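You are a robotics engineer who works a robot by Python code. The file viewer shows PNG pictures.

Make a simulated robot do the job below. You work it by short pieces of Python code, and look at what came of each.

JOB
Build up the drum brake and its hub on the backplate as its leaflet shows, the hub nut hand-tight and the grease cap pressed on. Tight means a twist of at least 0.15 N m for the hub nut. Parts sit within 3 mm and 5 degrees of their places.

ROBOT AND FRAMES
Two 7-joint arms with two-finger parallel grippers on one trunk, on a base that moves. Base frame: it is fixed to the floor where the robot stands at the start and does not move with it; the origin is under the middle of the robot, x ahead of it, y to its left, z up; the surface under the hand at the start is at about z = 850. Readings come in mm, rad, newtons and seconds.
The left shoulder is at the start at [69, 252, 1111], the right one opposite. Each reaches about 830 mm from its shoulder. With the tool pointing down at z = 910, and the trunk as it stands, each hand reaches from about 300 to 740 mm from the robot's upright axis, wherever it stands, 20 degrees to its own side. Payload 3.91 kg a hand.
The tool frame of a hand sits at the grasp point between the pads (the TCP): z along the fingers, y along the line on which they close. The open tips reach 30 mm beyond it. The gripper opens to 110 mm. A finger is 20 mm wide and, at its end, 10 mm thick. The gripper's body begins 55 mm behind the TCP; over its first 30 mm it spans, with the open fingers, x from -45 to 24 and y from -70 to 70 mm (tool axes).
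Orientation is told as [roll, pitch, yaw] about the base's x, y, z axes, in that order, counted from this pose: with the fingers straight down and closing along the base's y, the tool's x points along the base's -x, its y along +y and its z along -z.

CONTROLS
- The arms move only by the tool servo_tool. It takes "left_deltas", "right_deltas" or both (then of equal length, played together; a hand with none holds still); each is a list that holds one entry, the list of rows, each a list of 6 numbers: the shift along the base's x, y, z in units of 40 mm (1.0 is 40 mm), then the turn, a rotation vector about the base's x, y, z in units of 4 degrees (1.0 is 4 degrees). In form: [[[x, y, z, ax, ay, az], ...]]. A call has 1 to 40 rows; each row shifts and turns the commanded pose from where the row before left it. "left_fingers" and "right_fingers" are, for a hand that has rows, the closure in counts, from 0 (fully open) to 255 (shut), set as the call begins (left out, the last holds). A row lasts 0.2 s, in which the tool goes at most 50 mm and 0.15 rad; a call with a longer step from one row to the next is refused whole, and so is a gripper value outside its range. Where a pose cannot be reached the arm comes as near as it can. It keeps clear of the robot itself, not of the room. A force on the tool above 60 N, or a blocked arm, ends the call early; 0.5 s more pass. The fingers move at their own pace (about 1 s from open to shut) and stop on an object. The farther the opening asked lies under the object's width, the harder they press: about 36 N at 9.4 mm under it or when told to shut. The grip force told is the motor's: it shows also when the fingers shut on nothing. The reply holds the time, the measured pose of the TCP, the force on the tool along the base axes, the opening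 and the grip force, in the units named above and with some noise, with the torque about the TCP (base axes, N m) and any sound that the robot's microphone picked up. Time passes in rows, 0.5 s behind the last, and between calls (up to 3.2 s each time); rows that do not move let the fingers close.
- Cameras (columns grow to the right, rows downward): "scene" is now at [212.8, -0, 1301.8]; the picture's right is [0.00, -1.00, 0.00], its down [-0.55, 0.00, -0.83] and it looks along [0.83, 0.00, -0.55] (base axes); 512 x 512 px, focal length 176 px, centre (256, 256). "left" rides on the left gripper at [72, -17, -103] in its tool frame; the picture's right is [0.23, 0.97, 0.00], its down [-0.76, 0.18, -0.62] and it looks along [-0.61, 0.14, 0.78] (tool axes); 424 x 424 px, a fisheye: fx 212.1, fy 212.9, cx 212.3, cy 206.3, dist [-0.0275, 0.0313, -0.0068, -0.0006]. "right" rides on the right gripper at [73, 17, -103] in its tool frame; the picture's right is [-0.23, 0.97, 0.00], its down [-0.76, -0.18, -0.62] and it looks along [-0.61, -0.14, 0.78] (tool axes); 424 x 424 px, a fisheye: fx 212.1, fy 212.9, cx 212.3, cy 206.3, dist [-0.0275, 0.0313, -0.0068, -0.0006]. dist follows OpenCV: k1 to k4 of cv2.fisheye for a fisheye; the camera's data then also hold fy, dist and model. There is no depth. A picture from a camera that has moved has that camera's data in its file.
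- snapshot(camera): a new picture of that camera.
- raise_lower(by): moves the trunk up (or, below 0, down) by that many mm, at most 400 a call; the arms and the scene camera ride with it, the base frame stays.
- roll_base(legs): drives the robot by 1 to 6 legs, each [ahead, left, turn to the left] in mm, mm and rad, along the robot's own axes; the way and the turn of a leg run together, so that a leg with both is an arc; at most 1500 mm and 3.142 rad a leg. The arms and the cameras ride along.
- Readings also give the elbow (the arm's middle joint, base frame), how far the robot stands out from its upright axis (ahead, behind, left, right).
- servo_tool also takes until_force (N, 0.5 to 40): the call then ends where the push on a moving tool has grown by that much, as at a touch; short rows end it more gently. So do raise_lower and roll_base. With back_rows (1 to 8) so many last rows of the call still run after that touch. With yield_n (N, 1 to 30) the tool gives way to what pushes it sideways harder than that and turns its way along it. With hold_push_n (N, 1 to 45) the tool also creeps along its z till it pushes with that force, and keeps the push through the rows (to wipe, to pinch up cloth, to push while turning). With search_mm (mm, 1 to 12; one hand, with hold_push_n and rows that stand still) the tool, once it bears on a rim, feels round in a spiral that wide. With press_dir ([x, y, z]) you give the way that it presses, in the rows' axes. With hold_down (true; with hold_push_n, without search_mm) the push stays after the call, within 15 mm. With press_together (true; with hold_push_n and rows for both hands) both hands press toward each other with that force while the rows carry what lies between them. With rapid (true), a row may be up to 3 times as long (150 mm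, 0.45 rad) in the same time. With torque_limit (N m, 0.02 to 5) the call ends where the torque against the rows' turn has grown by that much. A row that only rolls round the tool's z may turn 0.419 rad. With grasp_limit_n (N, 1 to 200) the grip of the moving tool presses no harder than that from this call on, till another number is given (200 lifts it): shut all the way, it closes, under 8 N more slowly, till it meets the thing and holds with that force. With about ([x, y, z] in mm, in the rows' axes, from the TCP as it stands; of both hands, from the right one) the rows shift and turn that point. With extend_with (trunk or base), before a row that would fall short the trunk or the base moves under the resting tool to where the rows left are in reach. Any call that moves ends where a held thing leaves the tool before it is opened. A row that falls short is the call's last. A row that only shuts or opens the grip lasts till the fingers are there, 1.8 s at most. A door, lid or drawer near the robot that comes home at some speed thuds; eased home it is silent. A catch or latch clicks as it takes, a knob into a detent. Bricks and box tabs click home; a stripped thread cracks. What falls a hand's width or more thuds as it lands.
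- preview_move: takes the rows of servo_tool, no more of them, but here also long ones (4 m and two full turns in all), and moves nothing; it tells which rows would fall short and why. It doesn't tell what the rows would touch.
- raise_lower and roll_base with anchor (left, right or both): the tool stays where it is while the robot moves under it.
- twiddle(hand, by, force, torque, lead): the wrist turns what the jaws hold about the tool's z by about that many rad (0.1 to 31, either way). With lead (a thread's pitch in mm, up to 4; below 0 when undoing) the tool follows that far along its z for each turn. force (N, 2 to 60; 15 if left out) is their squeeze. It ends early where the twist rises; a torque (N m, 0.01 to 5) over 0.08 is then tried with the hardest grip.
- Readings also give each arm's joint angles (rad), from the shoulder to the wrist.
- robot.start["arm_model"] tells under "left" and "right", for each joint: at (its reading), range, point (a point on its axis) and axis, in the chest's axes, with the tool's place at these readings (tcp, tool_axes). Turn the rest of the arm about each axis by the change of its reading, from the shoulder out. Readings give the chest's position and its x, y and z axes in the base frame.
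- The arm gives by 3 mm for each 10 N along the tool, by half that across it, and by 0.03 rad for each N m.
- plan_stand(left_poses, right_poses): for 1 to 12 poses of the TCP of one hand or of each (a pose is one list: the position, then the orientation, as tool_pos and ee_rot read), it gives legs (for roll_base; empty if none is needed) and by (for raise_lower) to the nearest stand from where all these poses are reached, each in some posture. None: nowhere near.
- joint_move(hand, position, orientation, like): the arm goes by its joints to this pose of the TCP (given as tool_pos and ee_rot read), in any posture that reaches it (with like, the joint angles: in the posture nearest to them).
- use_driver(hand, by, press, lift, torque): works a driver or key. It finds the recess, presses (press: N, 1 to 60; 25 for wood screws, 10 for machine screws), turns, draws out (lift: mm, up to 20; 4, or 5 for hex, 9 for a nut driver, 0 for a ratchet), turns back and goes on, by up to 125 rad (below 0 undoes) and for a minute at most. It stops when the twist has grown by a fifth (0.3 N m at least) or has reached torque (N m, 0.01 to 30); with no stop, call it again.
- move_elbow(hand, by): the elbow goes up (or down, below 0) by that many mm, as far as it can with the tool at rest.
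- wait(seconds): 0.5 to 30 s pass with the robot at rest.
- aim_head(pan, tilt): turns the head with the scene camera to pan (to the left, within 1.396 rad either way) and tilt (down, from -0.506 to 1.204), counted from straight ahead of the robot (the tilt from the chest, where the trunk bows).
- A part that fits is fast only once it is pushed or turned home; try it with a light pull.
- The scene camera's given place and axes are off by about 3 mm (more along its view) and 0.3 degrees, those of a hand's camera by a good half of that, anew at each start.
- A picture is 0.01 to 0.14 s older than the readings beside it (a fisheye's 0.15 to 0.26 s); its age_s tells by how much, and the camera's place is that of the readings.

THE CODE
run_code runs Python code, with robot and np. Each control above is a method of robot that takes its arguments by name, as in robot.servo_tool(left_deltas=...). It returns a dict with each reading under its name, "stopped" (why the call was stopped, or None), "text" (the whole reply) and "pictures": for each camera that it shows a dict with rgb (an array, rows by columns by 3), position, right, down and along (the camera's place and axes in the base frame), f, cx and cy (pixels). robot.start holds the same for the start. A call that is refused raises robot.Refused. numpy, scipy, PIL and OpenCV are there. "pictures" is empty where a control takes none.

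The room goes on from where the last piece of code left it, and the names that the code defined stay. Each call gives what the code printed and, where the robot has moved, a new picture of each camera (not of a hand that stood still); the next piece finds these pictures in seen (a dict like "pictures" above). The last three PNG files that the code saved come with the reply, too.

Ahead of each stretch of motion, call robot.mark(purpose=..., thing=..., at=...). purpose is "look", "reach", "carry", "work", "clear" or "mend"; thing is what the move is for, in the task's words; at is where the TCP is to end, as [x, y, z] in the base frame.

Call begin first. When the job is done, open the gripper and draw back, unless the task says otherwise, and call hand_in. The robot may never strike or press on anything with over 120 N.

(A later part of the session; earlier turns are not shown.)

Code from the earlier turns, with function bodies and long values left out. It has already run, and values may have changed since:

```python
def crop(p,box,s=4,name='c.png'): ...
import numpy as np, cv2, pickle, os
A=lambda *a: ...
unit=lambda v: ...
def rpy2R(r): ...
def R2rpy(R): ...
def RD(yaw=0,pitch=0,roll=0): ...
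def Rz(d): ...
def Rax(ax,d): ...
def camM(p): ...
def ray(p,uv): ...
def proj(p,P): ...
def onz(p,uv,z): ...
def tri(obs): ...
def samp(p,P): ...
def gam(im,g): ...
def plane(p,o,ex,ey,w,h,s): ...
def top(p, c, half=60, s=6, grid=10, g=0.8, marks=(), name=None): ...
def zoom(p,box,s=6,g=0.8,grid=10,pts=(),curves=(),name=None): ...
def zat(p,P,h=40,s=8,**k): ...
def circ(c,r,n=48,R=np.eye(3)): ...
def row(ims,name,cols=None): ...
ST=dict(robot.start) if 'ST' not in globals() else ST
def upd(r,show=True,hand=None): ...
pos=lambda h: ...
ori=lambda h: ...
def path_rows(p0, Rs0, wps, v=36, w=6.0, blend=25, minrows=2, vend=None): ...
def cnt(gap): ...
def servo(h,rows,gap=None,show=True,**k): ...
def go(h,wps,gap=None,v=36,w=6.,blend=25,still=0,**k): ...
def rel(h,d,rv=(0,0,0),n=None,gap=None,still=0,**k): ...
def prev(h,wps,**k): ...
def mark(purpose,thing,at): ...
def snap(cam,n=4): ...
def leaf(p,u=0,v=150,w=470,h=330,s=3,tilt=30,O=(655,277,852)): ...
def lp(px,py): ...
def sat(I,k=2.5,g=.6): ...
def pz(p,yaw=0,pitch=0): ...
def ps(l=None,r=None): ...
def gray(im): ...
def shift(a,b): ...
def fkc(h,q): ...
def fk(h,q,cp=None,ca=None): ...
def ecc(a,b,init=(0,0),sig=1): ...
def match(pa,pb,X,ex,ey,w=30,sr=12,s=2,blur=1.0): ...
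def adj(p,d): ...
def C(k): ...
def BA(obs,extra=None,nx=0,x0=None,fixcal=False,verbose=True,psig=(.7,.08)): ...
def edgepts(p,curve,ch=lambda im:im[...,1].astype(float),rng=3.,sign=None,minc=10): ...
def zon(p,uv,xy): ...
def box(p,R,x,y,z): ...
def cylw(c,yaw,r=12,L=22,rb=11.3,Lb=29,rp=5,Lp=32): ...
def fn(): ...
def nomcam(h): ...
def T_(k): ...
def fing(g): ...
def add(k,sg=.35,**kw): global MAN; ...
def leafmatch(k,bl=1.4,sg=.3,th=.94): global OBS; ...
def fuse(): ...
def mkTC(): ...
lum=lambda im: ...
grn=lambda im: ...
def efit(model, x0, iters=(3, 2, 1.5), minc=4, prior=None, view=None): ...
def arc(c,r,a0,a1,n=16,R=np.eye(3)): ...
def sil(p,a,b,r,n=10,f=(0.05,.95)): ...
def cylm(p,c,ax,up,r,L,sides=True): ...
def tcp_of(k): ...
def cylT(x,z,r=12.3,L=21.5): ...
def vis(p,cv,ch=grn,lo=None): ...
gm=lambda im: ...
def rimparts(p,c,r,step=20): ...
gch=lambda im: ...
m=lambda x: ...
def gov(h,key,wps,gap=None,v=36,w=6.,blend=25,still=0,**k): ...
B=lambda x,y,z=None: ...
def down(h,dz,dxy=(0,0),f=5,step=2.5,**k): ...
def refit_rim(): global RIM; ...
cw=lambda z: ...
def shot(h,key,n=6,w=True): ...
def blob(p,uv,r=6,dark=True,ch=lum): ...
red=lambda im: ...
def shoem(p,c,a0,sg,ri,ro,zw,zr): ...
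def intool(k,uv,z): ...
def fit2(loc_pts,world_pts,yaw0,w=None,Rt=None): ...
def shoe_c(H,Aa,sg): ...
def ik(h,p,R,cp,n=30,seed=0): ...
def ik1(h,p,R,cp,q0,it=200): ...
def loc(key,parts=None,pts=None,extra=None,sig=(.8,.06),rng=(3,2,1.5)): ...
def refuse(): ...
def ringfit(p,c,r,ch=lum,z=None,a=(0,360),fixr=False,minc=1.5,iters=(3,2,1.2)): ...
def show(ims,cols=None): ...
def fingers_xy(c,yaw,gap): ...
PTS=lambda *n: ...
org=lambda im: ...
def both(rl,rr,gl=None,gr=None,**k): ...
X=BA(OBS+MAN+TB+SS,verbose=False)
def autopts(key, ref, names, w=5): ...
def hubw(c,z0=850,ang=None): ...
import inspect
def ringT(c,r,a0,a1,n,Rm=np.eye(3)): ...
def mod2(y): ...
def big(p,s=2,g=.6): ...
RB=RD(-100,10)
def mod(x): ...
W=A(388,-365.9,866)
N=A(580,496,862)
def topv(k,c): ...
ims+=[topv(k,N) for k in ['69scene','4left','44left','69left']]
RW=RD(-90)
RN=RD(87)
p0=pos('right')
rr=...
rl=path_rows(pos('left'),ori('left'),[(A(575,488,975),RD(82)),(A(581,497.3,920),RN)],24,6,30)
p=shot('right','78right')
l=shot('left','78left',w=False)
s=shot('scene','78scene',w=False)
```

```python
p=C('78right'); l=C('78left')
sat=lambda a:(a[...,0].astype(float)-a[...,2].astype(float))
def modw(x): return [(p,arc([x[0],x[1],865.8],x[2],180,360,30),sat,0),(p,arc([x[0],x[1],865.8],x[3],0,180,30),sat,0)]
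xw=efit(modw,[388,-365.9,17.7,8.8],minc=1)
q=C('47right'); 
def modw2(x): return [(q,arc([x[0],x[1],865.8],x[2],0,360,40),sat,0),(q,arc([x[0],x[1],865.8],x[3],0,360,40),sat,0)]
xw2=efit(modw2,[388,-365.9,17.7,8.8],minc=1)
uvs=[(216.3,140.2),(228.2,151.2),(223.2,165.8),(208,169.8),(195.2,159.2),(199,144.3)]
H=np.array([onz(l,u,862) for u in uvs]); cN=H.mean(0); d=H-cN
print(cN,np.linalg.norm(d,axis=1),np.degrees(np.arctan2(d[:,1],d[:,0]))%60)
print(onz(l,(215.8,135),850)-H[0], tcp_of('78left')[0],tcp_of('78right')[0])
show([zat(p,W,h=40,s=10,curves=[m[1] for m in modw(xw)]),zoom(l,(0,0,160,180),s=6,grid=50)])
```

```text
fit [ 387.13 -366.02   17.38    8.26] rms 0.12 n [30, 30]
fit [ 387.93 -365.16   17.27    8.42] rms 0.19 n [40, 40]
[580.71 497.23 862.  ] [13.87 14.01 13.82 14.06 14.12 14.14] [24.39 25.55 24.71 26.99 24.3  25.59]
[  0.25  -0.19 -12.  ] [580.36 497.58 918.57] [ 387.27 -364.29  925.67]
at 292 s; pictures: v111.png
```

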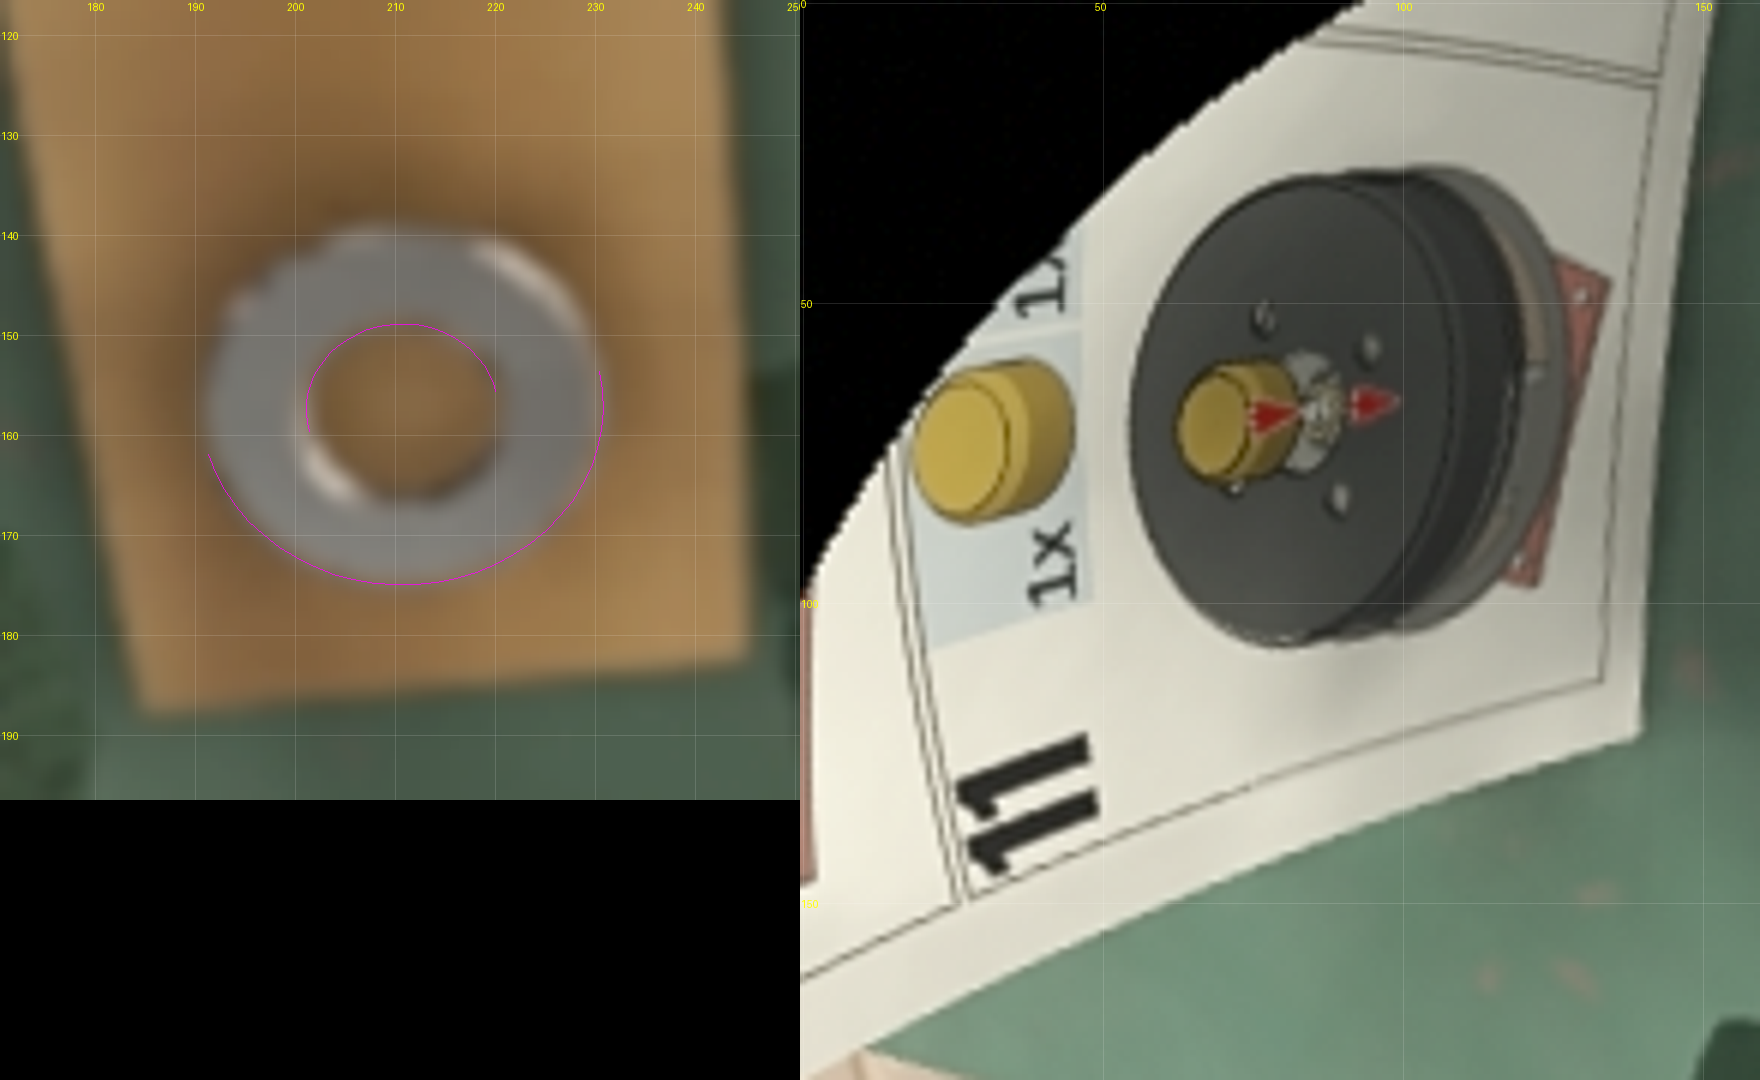

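```python
RN=RD(85.2)
T,R=tcp_of('78right'); rr=path_rows(T,R,[(A(387.1,-366.0,891.3),RW)],18,6,25)
T,R=tcp_of('78left'); rl=path_rows(T,R,[(A(580.7,497.2,882.7),RN)],18,6,25)
r=both(rl,rr)
p=shot('right','79right'); l=shot('left','79left',w=False)
xw=efit(modw,[387.1,-366,17.4,8.3],minc=1); T,R=tcp_of('79right'); print(T,R.T@(A(xw[0],xw[1],865.8)-T))
def hexm(q,c,ang,z,rc=14,edges=range(6)):
    o=[]
    for k in edges:
        a0,a1=np.radians([ang+60*k,ang+60*k+60]); P0=A(c[0]+rc*np.cos(a0),c[1]+rc*np.sin(a0),z); P1=A(c[0]+rc*np.cos(a1),c[1]+rc*np.sin(a1),z)
        o.append((q,P0+np.linspace(.2,.8,6)[:,None]*(P1-P0),yel,0))
    return o
yel=lambda a:a[...,0].astype(float)
xn=efit(lambda x:hexm(l,x,x[2],862,x[3]),[580.7,497.2,25.2,14],minc=1); T,R=tcp_of('79left'); print(T,R.T@(A(xn[0],xn[1],862)-T),np.degrees(R2rpy(R)))
show([zat(p,W,h=50,s=8,curves=[m[1] for m in modw(xw)]),zat(l,N,h=40,s=10,curves=[m[1] for m in hexm(l,xn,xn[2],862,xn[3])])])
```

```text
left pos [581.  498.1 882.8] rpy [ 0.   -0.06 85.49] F [0.4 0.1 0. ] T [ 0.02 -0.05 -0.01] gap 43.6 gf 0.0
right pos [ 388.8 -365.5  891.4] rpy [  0.06   0.   -90.01] F [-1.1 -0.4 -0.4] T [ 0.   -0.01  0.02] gap 51.8 gf 0.1
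   t=293.2 stopped: None ["left joints allow a turn about the tool's z of: [1.92, -4.014]", "right joints allow a turn about the tool's z of: [4.014, -1.92]"]
fit [ 387.12 -366.78   17.45    8.49] rms 0.21 n [30, 30]
[ 387.72 -365.64  891.8 ] [-1.09 -0.62 26.  ]
fit [580.3  498.25  25.06  13.76] rms 0.25 n [6, 6, 6, 6, 6, 6]
[580.14 498.03 883.27] [-0.23 -0.15 21.27] [ 0.01 -0.02 85.49]
at 294 s; pictures: scene, right, left, v112.png
```

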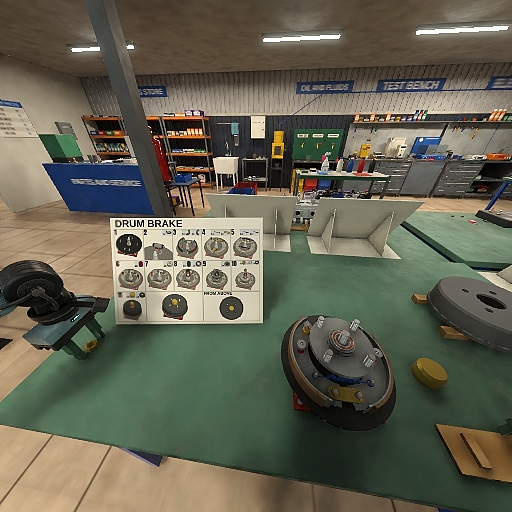

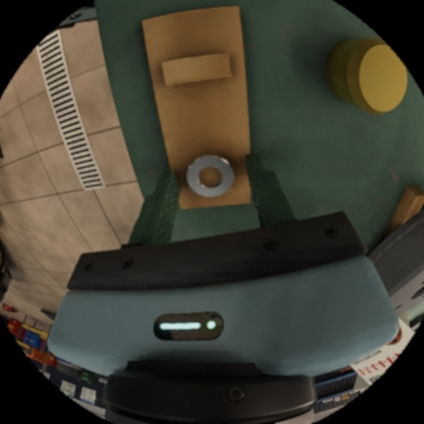

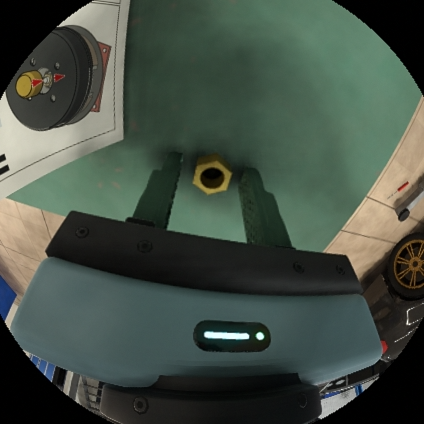

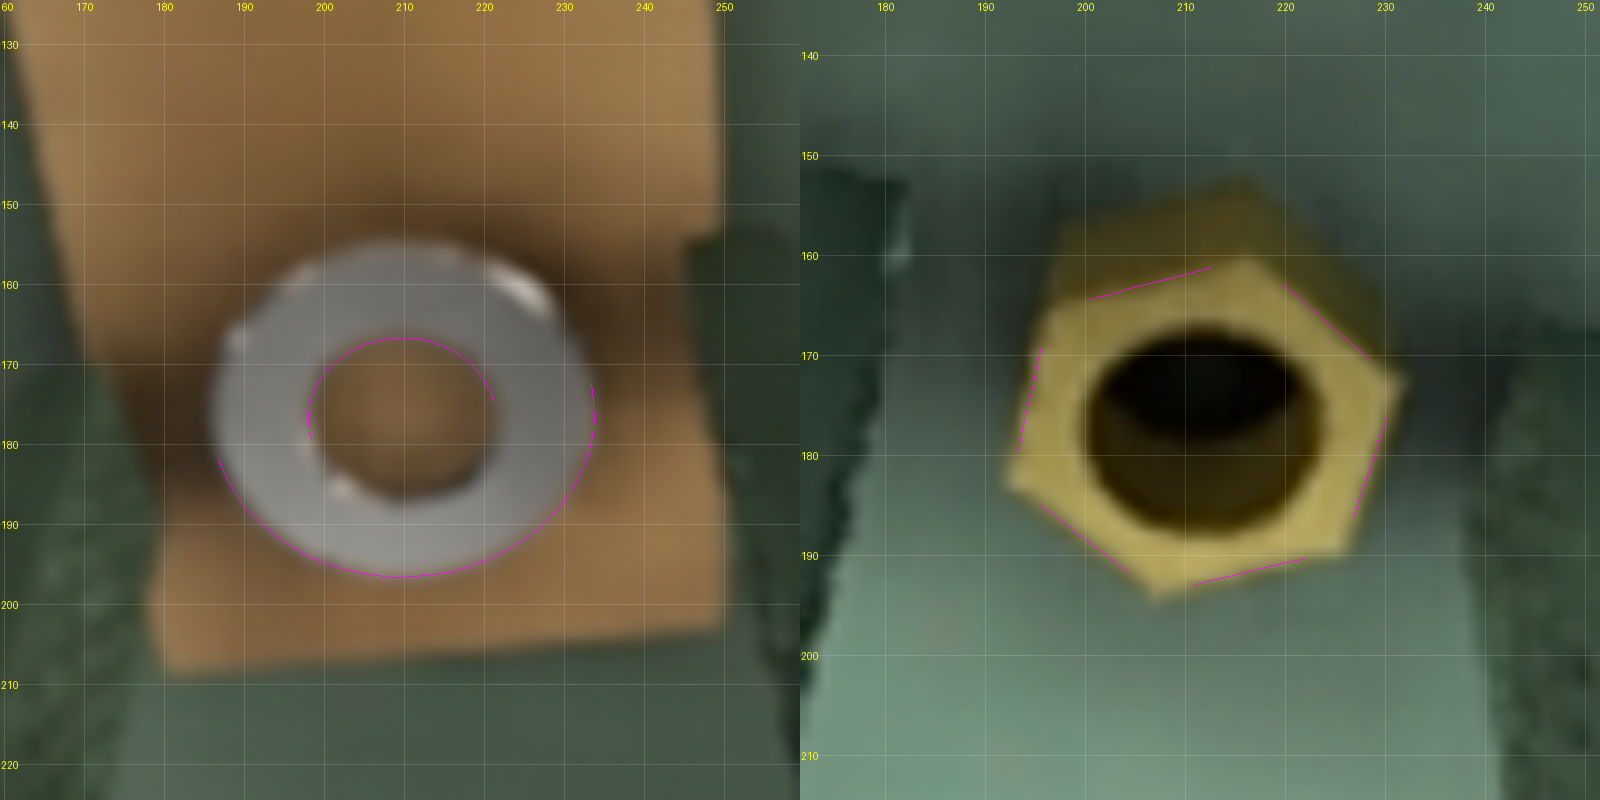

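```python
r=both([[0,0,-0.4/40,0,0,0]],[[-0.6/40,-0.8/40,-0.8/40,0,0,0]],0,0)
mark('carry','washer',[527.7,-90.3,1001])
r=both([[0,0,.25,0,0,0],[-.05,-.1,.4,0,0,0],[-.05,-.1,.2,0,0,0]],[[0,0,.25,0,0,0],[.05,.05,.4,0,0,0],[.05,.05,.2,0,0,0]])
p=shot('right','80right'); l=shot('left','80left',w=False)
show([zoom(p,(165,130,255,220),s=9),zoom(l,(165,130,255,220),s=9)])
```

```text
left pos [581.  498.2 882.5] rpy [ 0.   -0.06 85.49] F [ 1.1 -0.1  2.2] T [-0.04  0.    0.  ] gap 23.1 gf 35.9
right pos [ 387.5 -368.3  890.8] rpy [  0.17   0.   -90.01] F [ 1.3 -0.4  2.3] T [0.01 0.02 0.01] gap 32.5 gf 36.4
   t=294.6 stopped: None ["left joints allow a turn about the tool's z of: [1.92, -4.014]", "right joints allow a turn about the tool's z of: [4.014, -1.92]"]
left pos [577.3 489.5 916.6] rpy [ 0.   -0.06 85.54] F [ 0.2 -0.2 -0.8] T [0.01 0.01 0.03] gap 23.1 gf 35.7
right pos [ 392.4 -362.9  924.5] rpy [  0.17  -0.11 -90.01] F [ 0.1 -0.1 -0.2] T [ 0.    0.01 -0.03] gap 32.5 gf 36.1
   t=295.7 stopped: None ["left joints allow a turn about the tool's z of: [1.92, -4.014]", "right joints allow a turn about the tool's z of: [4.014, -1.92]"]
at 296 s; pictures: scene, right, left, v113.png
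```

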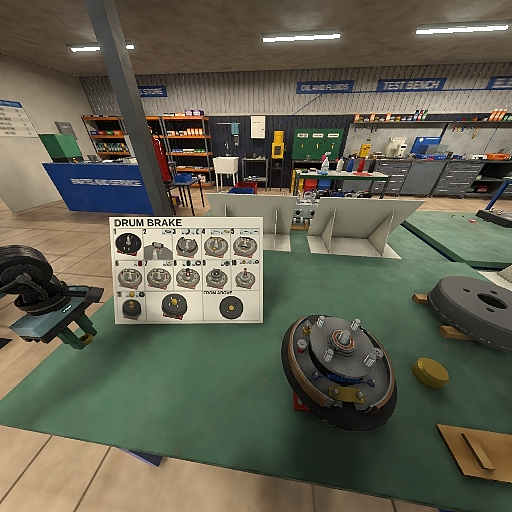

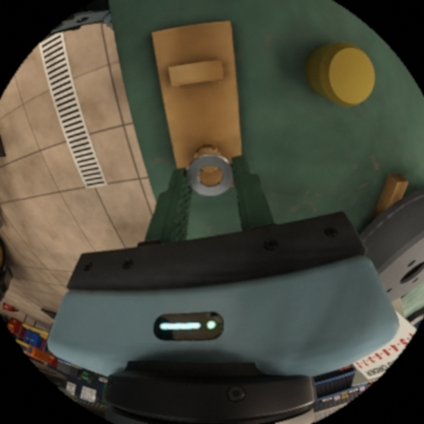

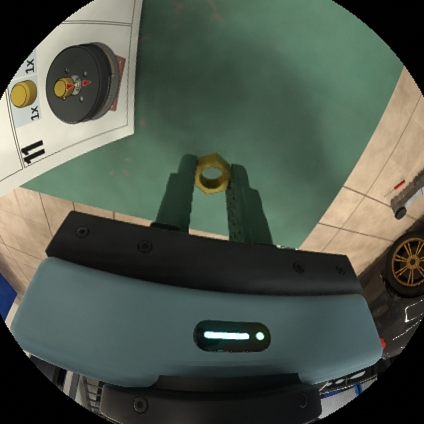

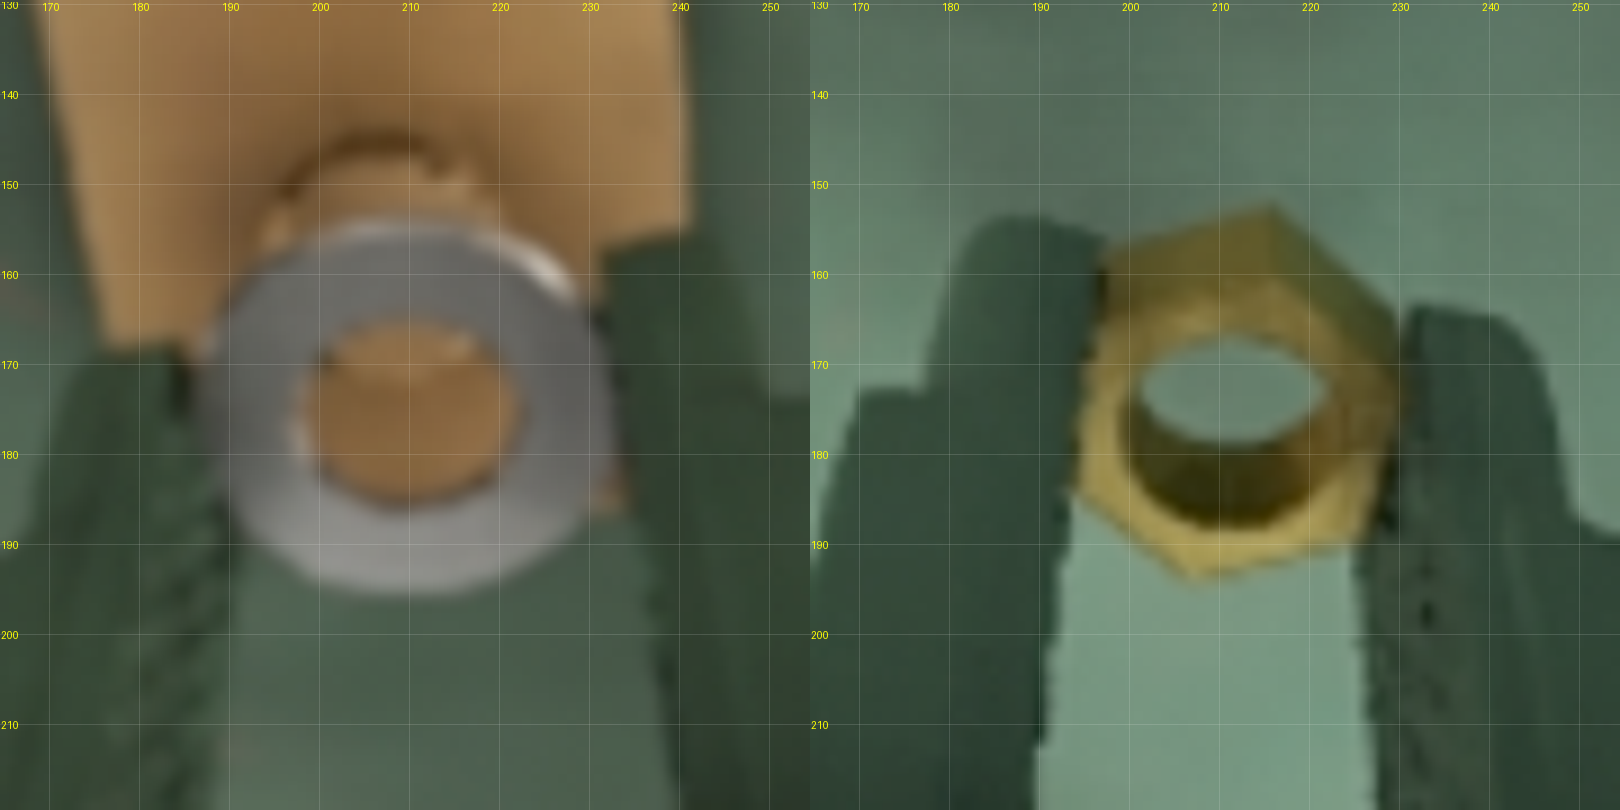

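```python
rr=path_rows(pos('right'),ori('right'),[(A(420,-305,1005),RW),(A(490,-160,1036),RW),(A(527.7,-90.3,1030),RW)],34,6,40)
rl=path_rows(pos('left'),ori('left'),[(A(555,430,990),RN),(A(525,215,1040),RN)],34,6,50)
print(len(rr),len(rl))
r=both(rl,rr)
p=shot('right','81right')
pts=autopts('81right','74right',['hdL','LpegT','Lpeg2','ancL']); print(pts)
show([zoom(p,(120,50,310,240),s=7,pts=[X[n] for n in ['hdL','LpegT','Lpeg2','ancL','sp']])])
```

```text
13 12
left pos [ 523.7  214.2 1040. ] rpy [ 0.   -0.06 85.08] F [ 0.7 -0.3 -0.9] T [ 0.   -0.04  0.01] gap 23.1 gf 35.6
right pos [ 527.1  -91.1 1028.9] rpy [ -0.29   0.29 -90.13] F [-0.3 -0.2 -1.2] T [ 0.01  0.04 -0.04] gap 32.5 gf 35.6
   t=299.2 stopped: None ["left joints allow a turn about the tool's z of: [2.793, -3.316]", "right joints allow a turn about the tool's z of: [3.316, -2.793]"]
{'hdL': array([203.43,  69.18]), 'LpegT': array([254.11,  82.49]), 'ancL': array([142.32, 131.36])}
at 300 s; pictures: scene, right, left, v114.png
```

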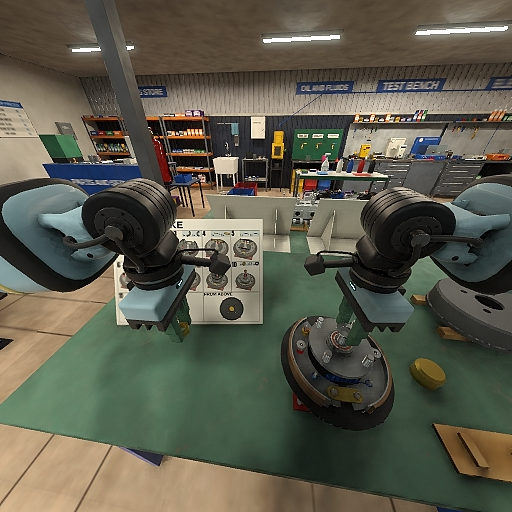

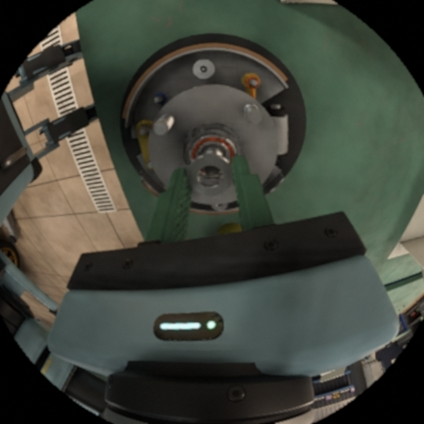

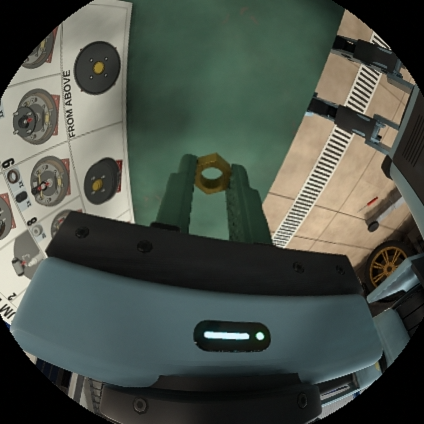

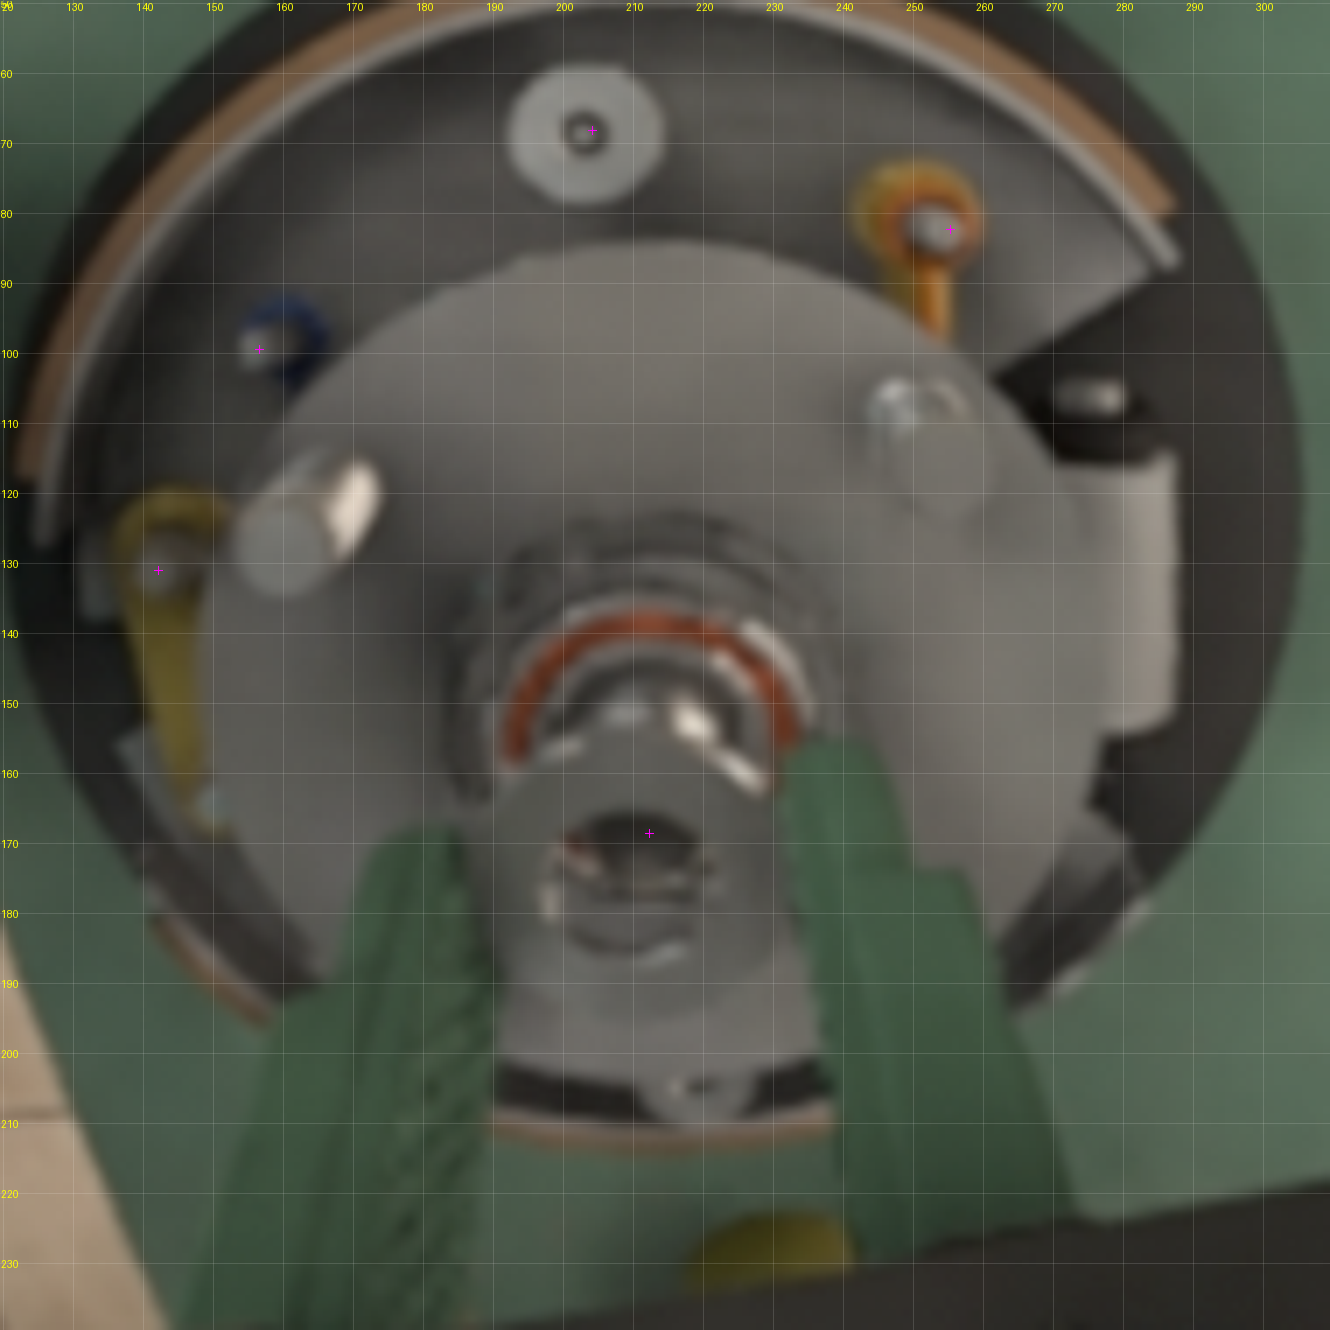

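```python
pts={'hdL':(202.9,68.7),'LpegT':(253.8,82.3),'ancL':(141.6,131.2),'Lpeg2':(155.8,99.4),'hdR':(216.3,204.8)}
T,R=loc('81right',[],pts,sig=(1.5,.08)); p=C('81right')
def modb(x): return [(p,arc([x[0],x[1],x[2]],17.95,10,170,30),org,0),(p,arc([x[0],x[1],x[2]],14.97,10,170,30),org,0)]
xb=efit(modb,[528,-90.5,970.5],prior=[3,.5,3])
t=T_('80right')
def modt(x): return [(t,ringT([x[0],x[1],x[2]],17.4,130,230,20),lum,0),(t,ringT([x[0],x[1],x[2]],8.45,-100,100,30),sat,0),(t,ringT([x[0],x[1],x[2]+3],8.45,130,230,20),sat,0)]
xt=efit(modt,[0,0,25.3],prior=[3,3,.3],minc=1)
wt=A(xt[0],xt[1],xt[2]+1.5); print('washer now',T+R@wt)
show([zoom(t,(175,140,245,205),s=12,curves=[m[1] for m in modt(xt)]),zoom(p,(175,130,245,205),s=12,curves=[arc(X['sp'],8,0,360,30),arc(T+R@A(xt),8.45,0,360,30)]+[m[1] for m in modb(xb)])])
```

```text
81right d [ 1.11  0.03 -0.48  0.02  0.02 -0.03] parts [] pt res [-0.07 -0.2   0.17  0.23 -0.27 -0.01 -0.18  0.43  2.37 -1.54] rms 2.08
   tcp [ 527.45  -90.67 1029.37] rpy [ -0.32   0.32 -90.  ] reading [ 527.3  -90.6 1028.8]
fit [528.8  -90.56 971.47] rms 0.16 n [30, 30]
fit [ 0.27 -0.06 25.22] rms 0.64 n [19, 30, 17]
washer now [ 527.24  -90.25 1002.65]
at 300 s; pictures: v115.png
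```

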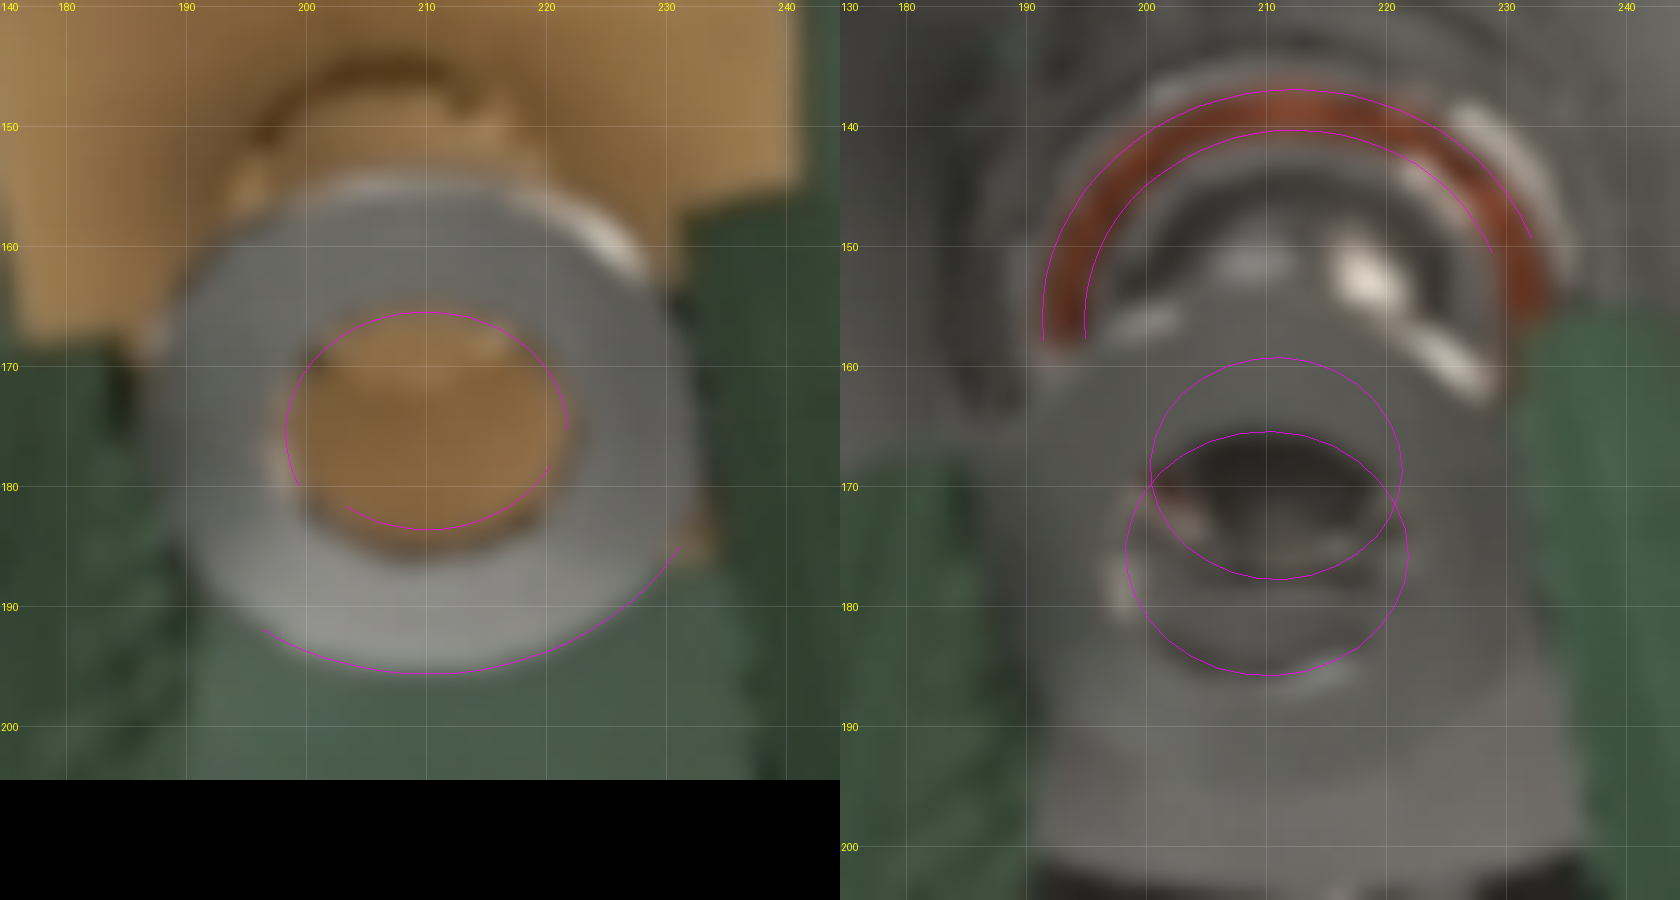

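```python
pts.pop('hdR'); T,R=loc('81right',[],pts,sig=(1.5,.08)); w_=T+R@A(0.1,-0.1,27); print(w_)
dxy=A(527.8,-90.35)-w_[:2]; print(dxy)
r=down('right',33,dxy=dxy,f=3.5,step=2.5)
p=shot('right','82right'); print(ST['right_mean force'])
pts=autopts('82right','81right',['hdL','LpegT','Lpeg2','ancL']); T,R=loc('82right',[],pts,sig=(1.5,.08)); print('washer top',T+R@A(0.1,-0.1,25.3))
show([zoom(p,(150,110,270,230),s=8)])
```

```text
81right d [ 1.04  0.33 -0.9   0.    0.    0.01] parts [] pt res [-0.01 -0.25  0.1   0.12 -0.07 -0.16 -0.01  0.33] rms 0.44
   tcp [ 527.36  -90.66 1029.9 ] rpy [ -0.32   0.3  -90.03] reading [ 527.3  -90.6 1028.8]
[ 527.11  -90.42 1002.9 ]
[0.69 0.07]
right pos [ 528.5  -90.6 1016.2] rpy [ -0.29   0.29 -90.01] F [-0.6  0.2  0.7] T [-0.03  0.01  0.  ] gap 32.5 gf 36.2
   t=301.7 stopped: stopped in row 7 (right hand): the force on the tool changed by as much as was asked; the commanded pose now lies on the row's line, as far along as the tool got ["right joints allow a turn about the tool's z of: [3.316, -2.793]", "stopped in row 7 (right hand): the force on the tool changed by as much as was asked; the commanded pose now lies on the row's line, as far along as the tool got"]
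[0.23, -0.08, 0.09]
82right d [ 0.68  0.27  0.33 -0.01  0.01 -0.01] parts [] pt res [ 0.19 -0.16 -0.2   0.05 -0.34 -0.25  0.69  0.88] rms 0.96
   tcp [ 527.97  -90.97 1016.61] rpy [ -0.28   0.29 -89.98] reading [ 528.5  -90.6 1016.2]
washer top [527.75 -90.74 991.31]
at 302 s; pictures: scene, right, v116.png
```

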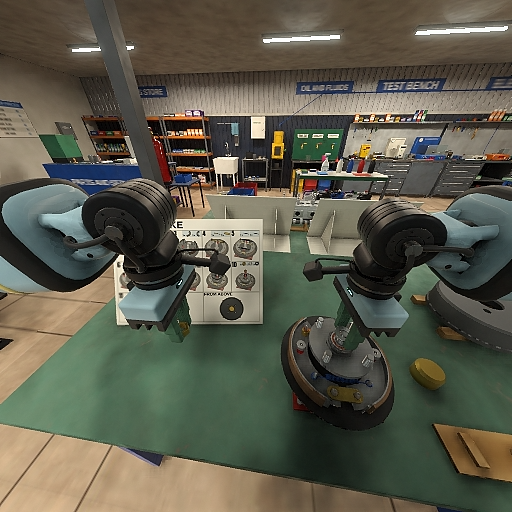

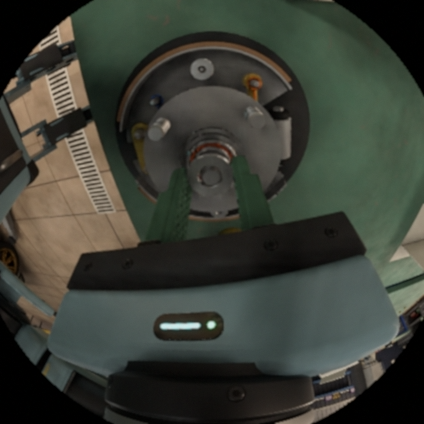

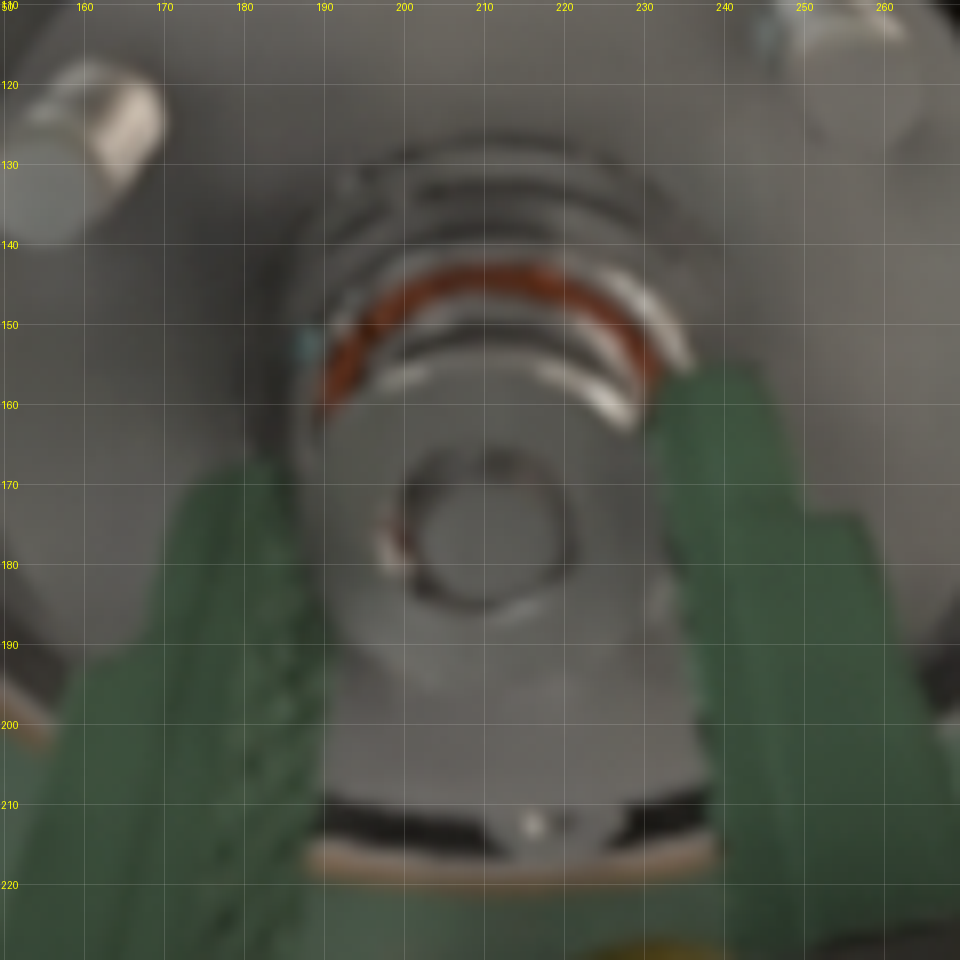

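```python
def enh(p,box,s=22,lo=None,hi=None,curves=()):
    q=dict(p); a=p['rgb'].astype(float); sub=a[box[1]:box[3],box[0]:box[2]]
    lo=np.percentile(sub,1) if lo is None else lo; hi=np.percentile(sub,96) if hi is None else hi
    q['rgb']=np.clip((a-lo)/(hi-lo)*255,0,255).astype(np.uint8); return zoom(q,box,s=s,g=1,grid=5,curves=curves)
p=C('82right'); t=T_('82right')
show([enh(t,(190,156,230,196)),enh(t,(190,156,230,196),curves=[ringT([0.1,-0.1,25.3],8.7,0,360,40),ringT([0.1,-0.1,23.2],7,0,360,40)])])
```

```text
at 302 s; pictures: v117.png
```

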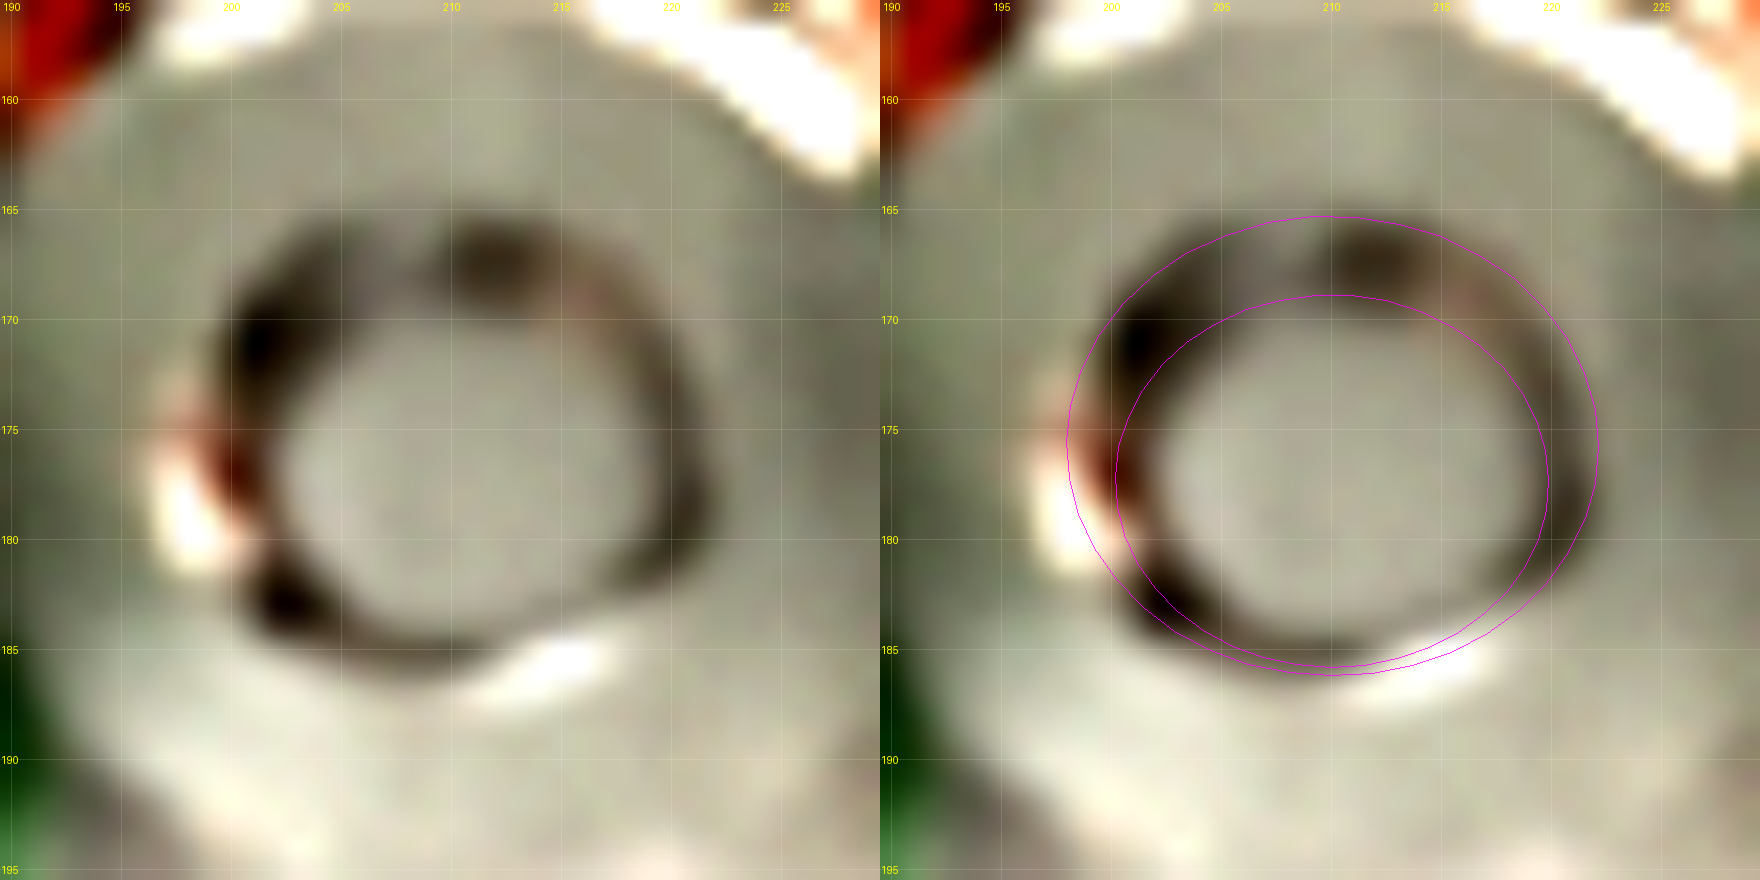

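```python
r=down('right',21,dxy=(0.45,0.0),f=5,step=2.0)
p=shot('right','83right'); print(ST['right_mean force'],ST['right_wrist_torque'])
pts=autopts('83right','81right',['hdL','LpegT','Lpeg2','ancL']); T,R=loc('83right',[],pts,sig=(1.5,.08)); print('washer top',T+R@A(0.1,-0.1,25.3))
show([zoom(p,(150,110,270,230),s=7),enh(T_('83right'),(190,156,230,196),s=21)])
```

```text
right pos [ 528.   -90.4 1015.8] rpy [ -0.29   0.29 -90.01] F [-0.1 -0.1 -0.4] T [ 0.01 -0.03 -0.01] gap 32.5 gf 35.4
   t=303.4 stopped: stopped in row 3 (right hand): the force on the tool changed by as much as was asked; the commanded pose now lies on the row's line, as far along as the tool got ["right joints allow a turn about the tool's z of: [3.316, -2.793]", "stopped in row 3 (right hand): the force on the tool changed by as much as was asked; the commanded pose now lies on the row's line, as far along as the tool got"]
[-0.35, -0.34, 0.2] [-0.03, 0.0, -0.02]
83right d [ 0.29  0.49  0.17 -0.01  0.   -0.  ] parts [] pt res [ 0.06  0.08 -0.05  0.01 -0.08 -0.71  0.08  0.38] rms 0.63
   tcp [ 528.1   -91.48 1015.81] rpy [ -0.29   0.31 -89.95] reading [ 528.   -90.3 1015.9]
washer top [527.87 -91.24 990.51]
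at 304 s; pictures: scene, v118.png
```

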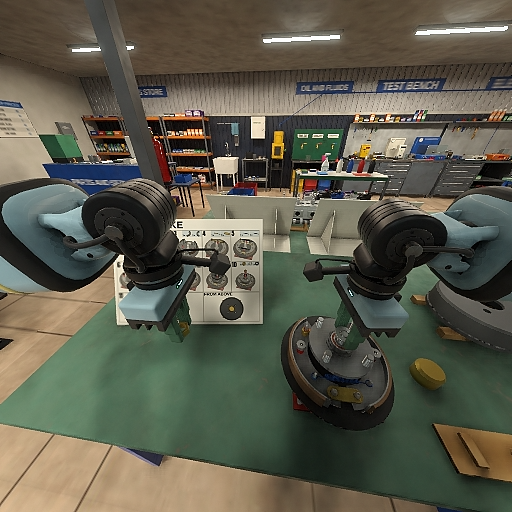

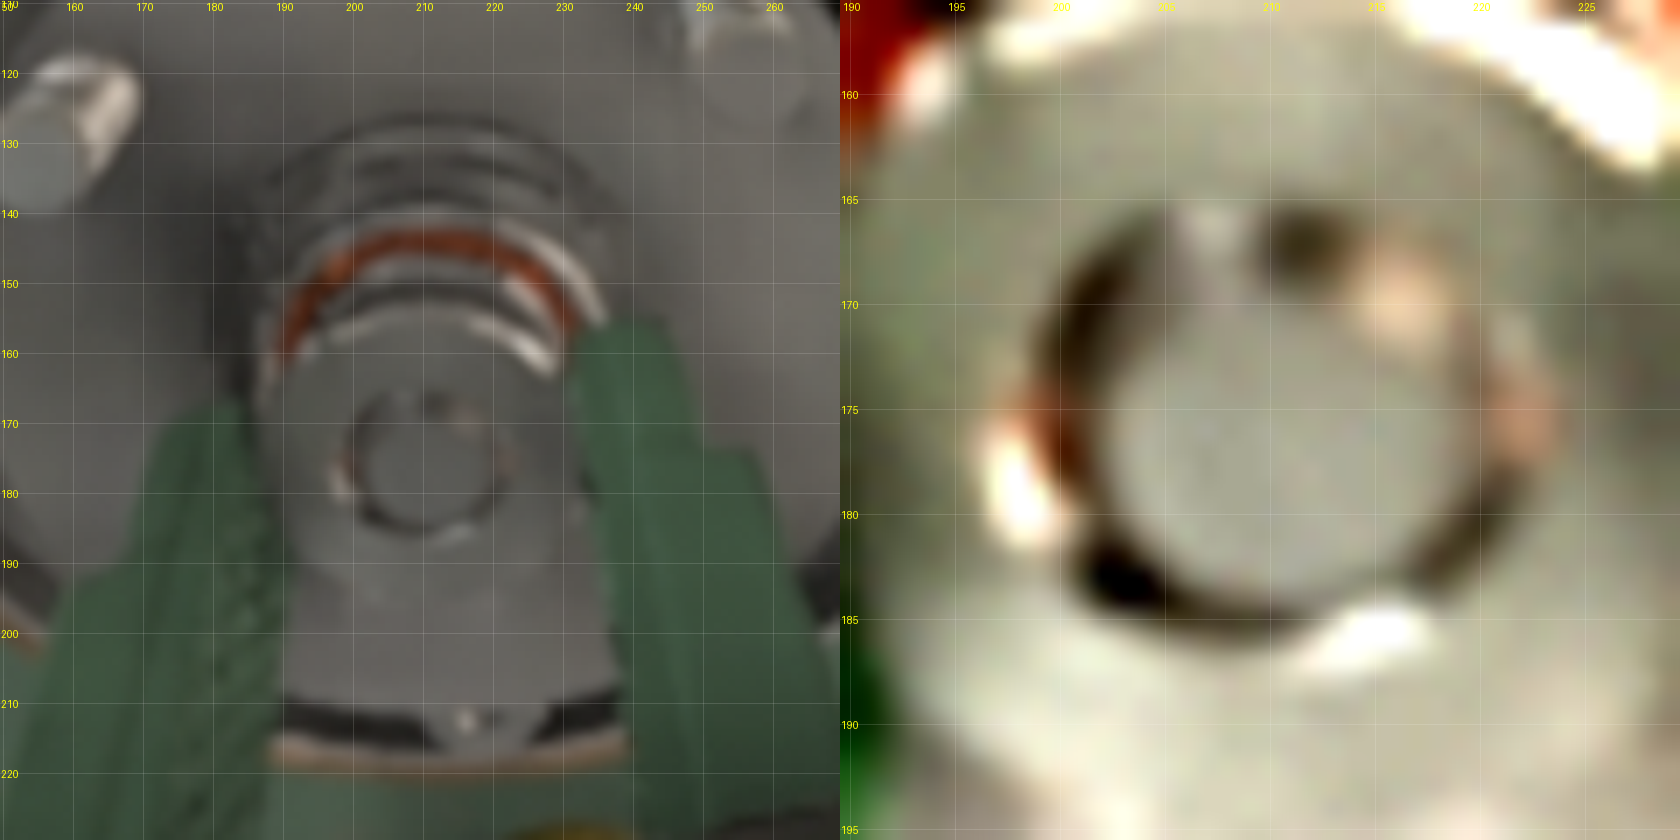

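```python
rows=[[0.3/40,0.75/40,0.3/40,0,0,0]]+[[0,0,-1.5/40,0,0,0]]*3+[[0,0,-2.8/40,0,0,0]]*6
r=servo('right',rows,until_force=5)
p=shot('right','84right'); print(ST['right_mean force'],ST['right_wrist_torque'])
pts=autopts('84right','81right',['hdL','LpegT','Lpeg2','ancL']); T,R=loc('84right',[],pts,sig=(1.5,.08)); print('washer top',T+R@A(0.1,-0.1,25.3))
show([zoom(p,(150,110,270,230),s=7),enh(T_('84right'),(190,156,230,196),s=21)])
```

```text
right pos [ 528.2  -89.7 1016.9] rpy [ -0.29   0.17 -90.01] F [ 0.2 -2.2  0.7] T [-0.08  0.    0.04] gap 32.5 gf 35.7
   t=305.2 stopped: stopped in row 4 (right hand): the force on the tool changed by as much as was asked; the commanded pose now lies on the row's line, as far along as the tool got ["right joints allow a turn about the tool's z of: [3.316, -2.793]", "stopped in row 4 (right hand): the force on the tool changed by as much as was asked; the commanded pose now lies on the row's line, as far along as the tool got"]
[0.55, -2.2, 1.11] [-0.08, -0.03, 0.0]
84right d [ 1.09 -0.07 -0.55  0.01 -0.01  0.03] parts [] pt res [-0.03  0.06  0.12  0.29 -0.11 -0.73] rms 0.71
   tcp [ 528.74  -90.59 1017.13] rpy [ -0.21   0.1  -90.02] reading [ 528.1  -89.6 1016.9]
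washer top [528.55 -90.45 991.83]
at 306 s; pictures: scene, v119.png
```

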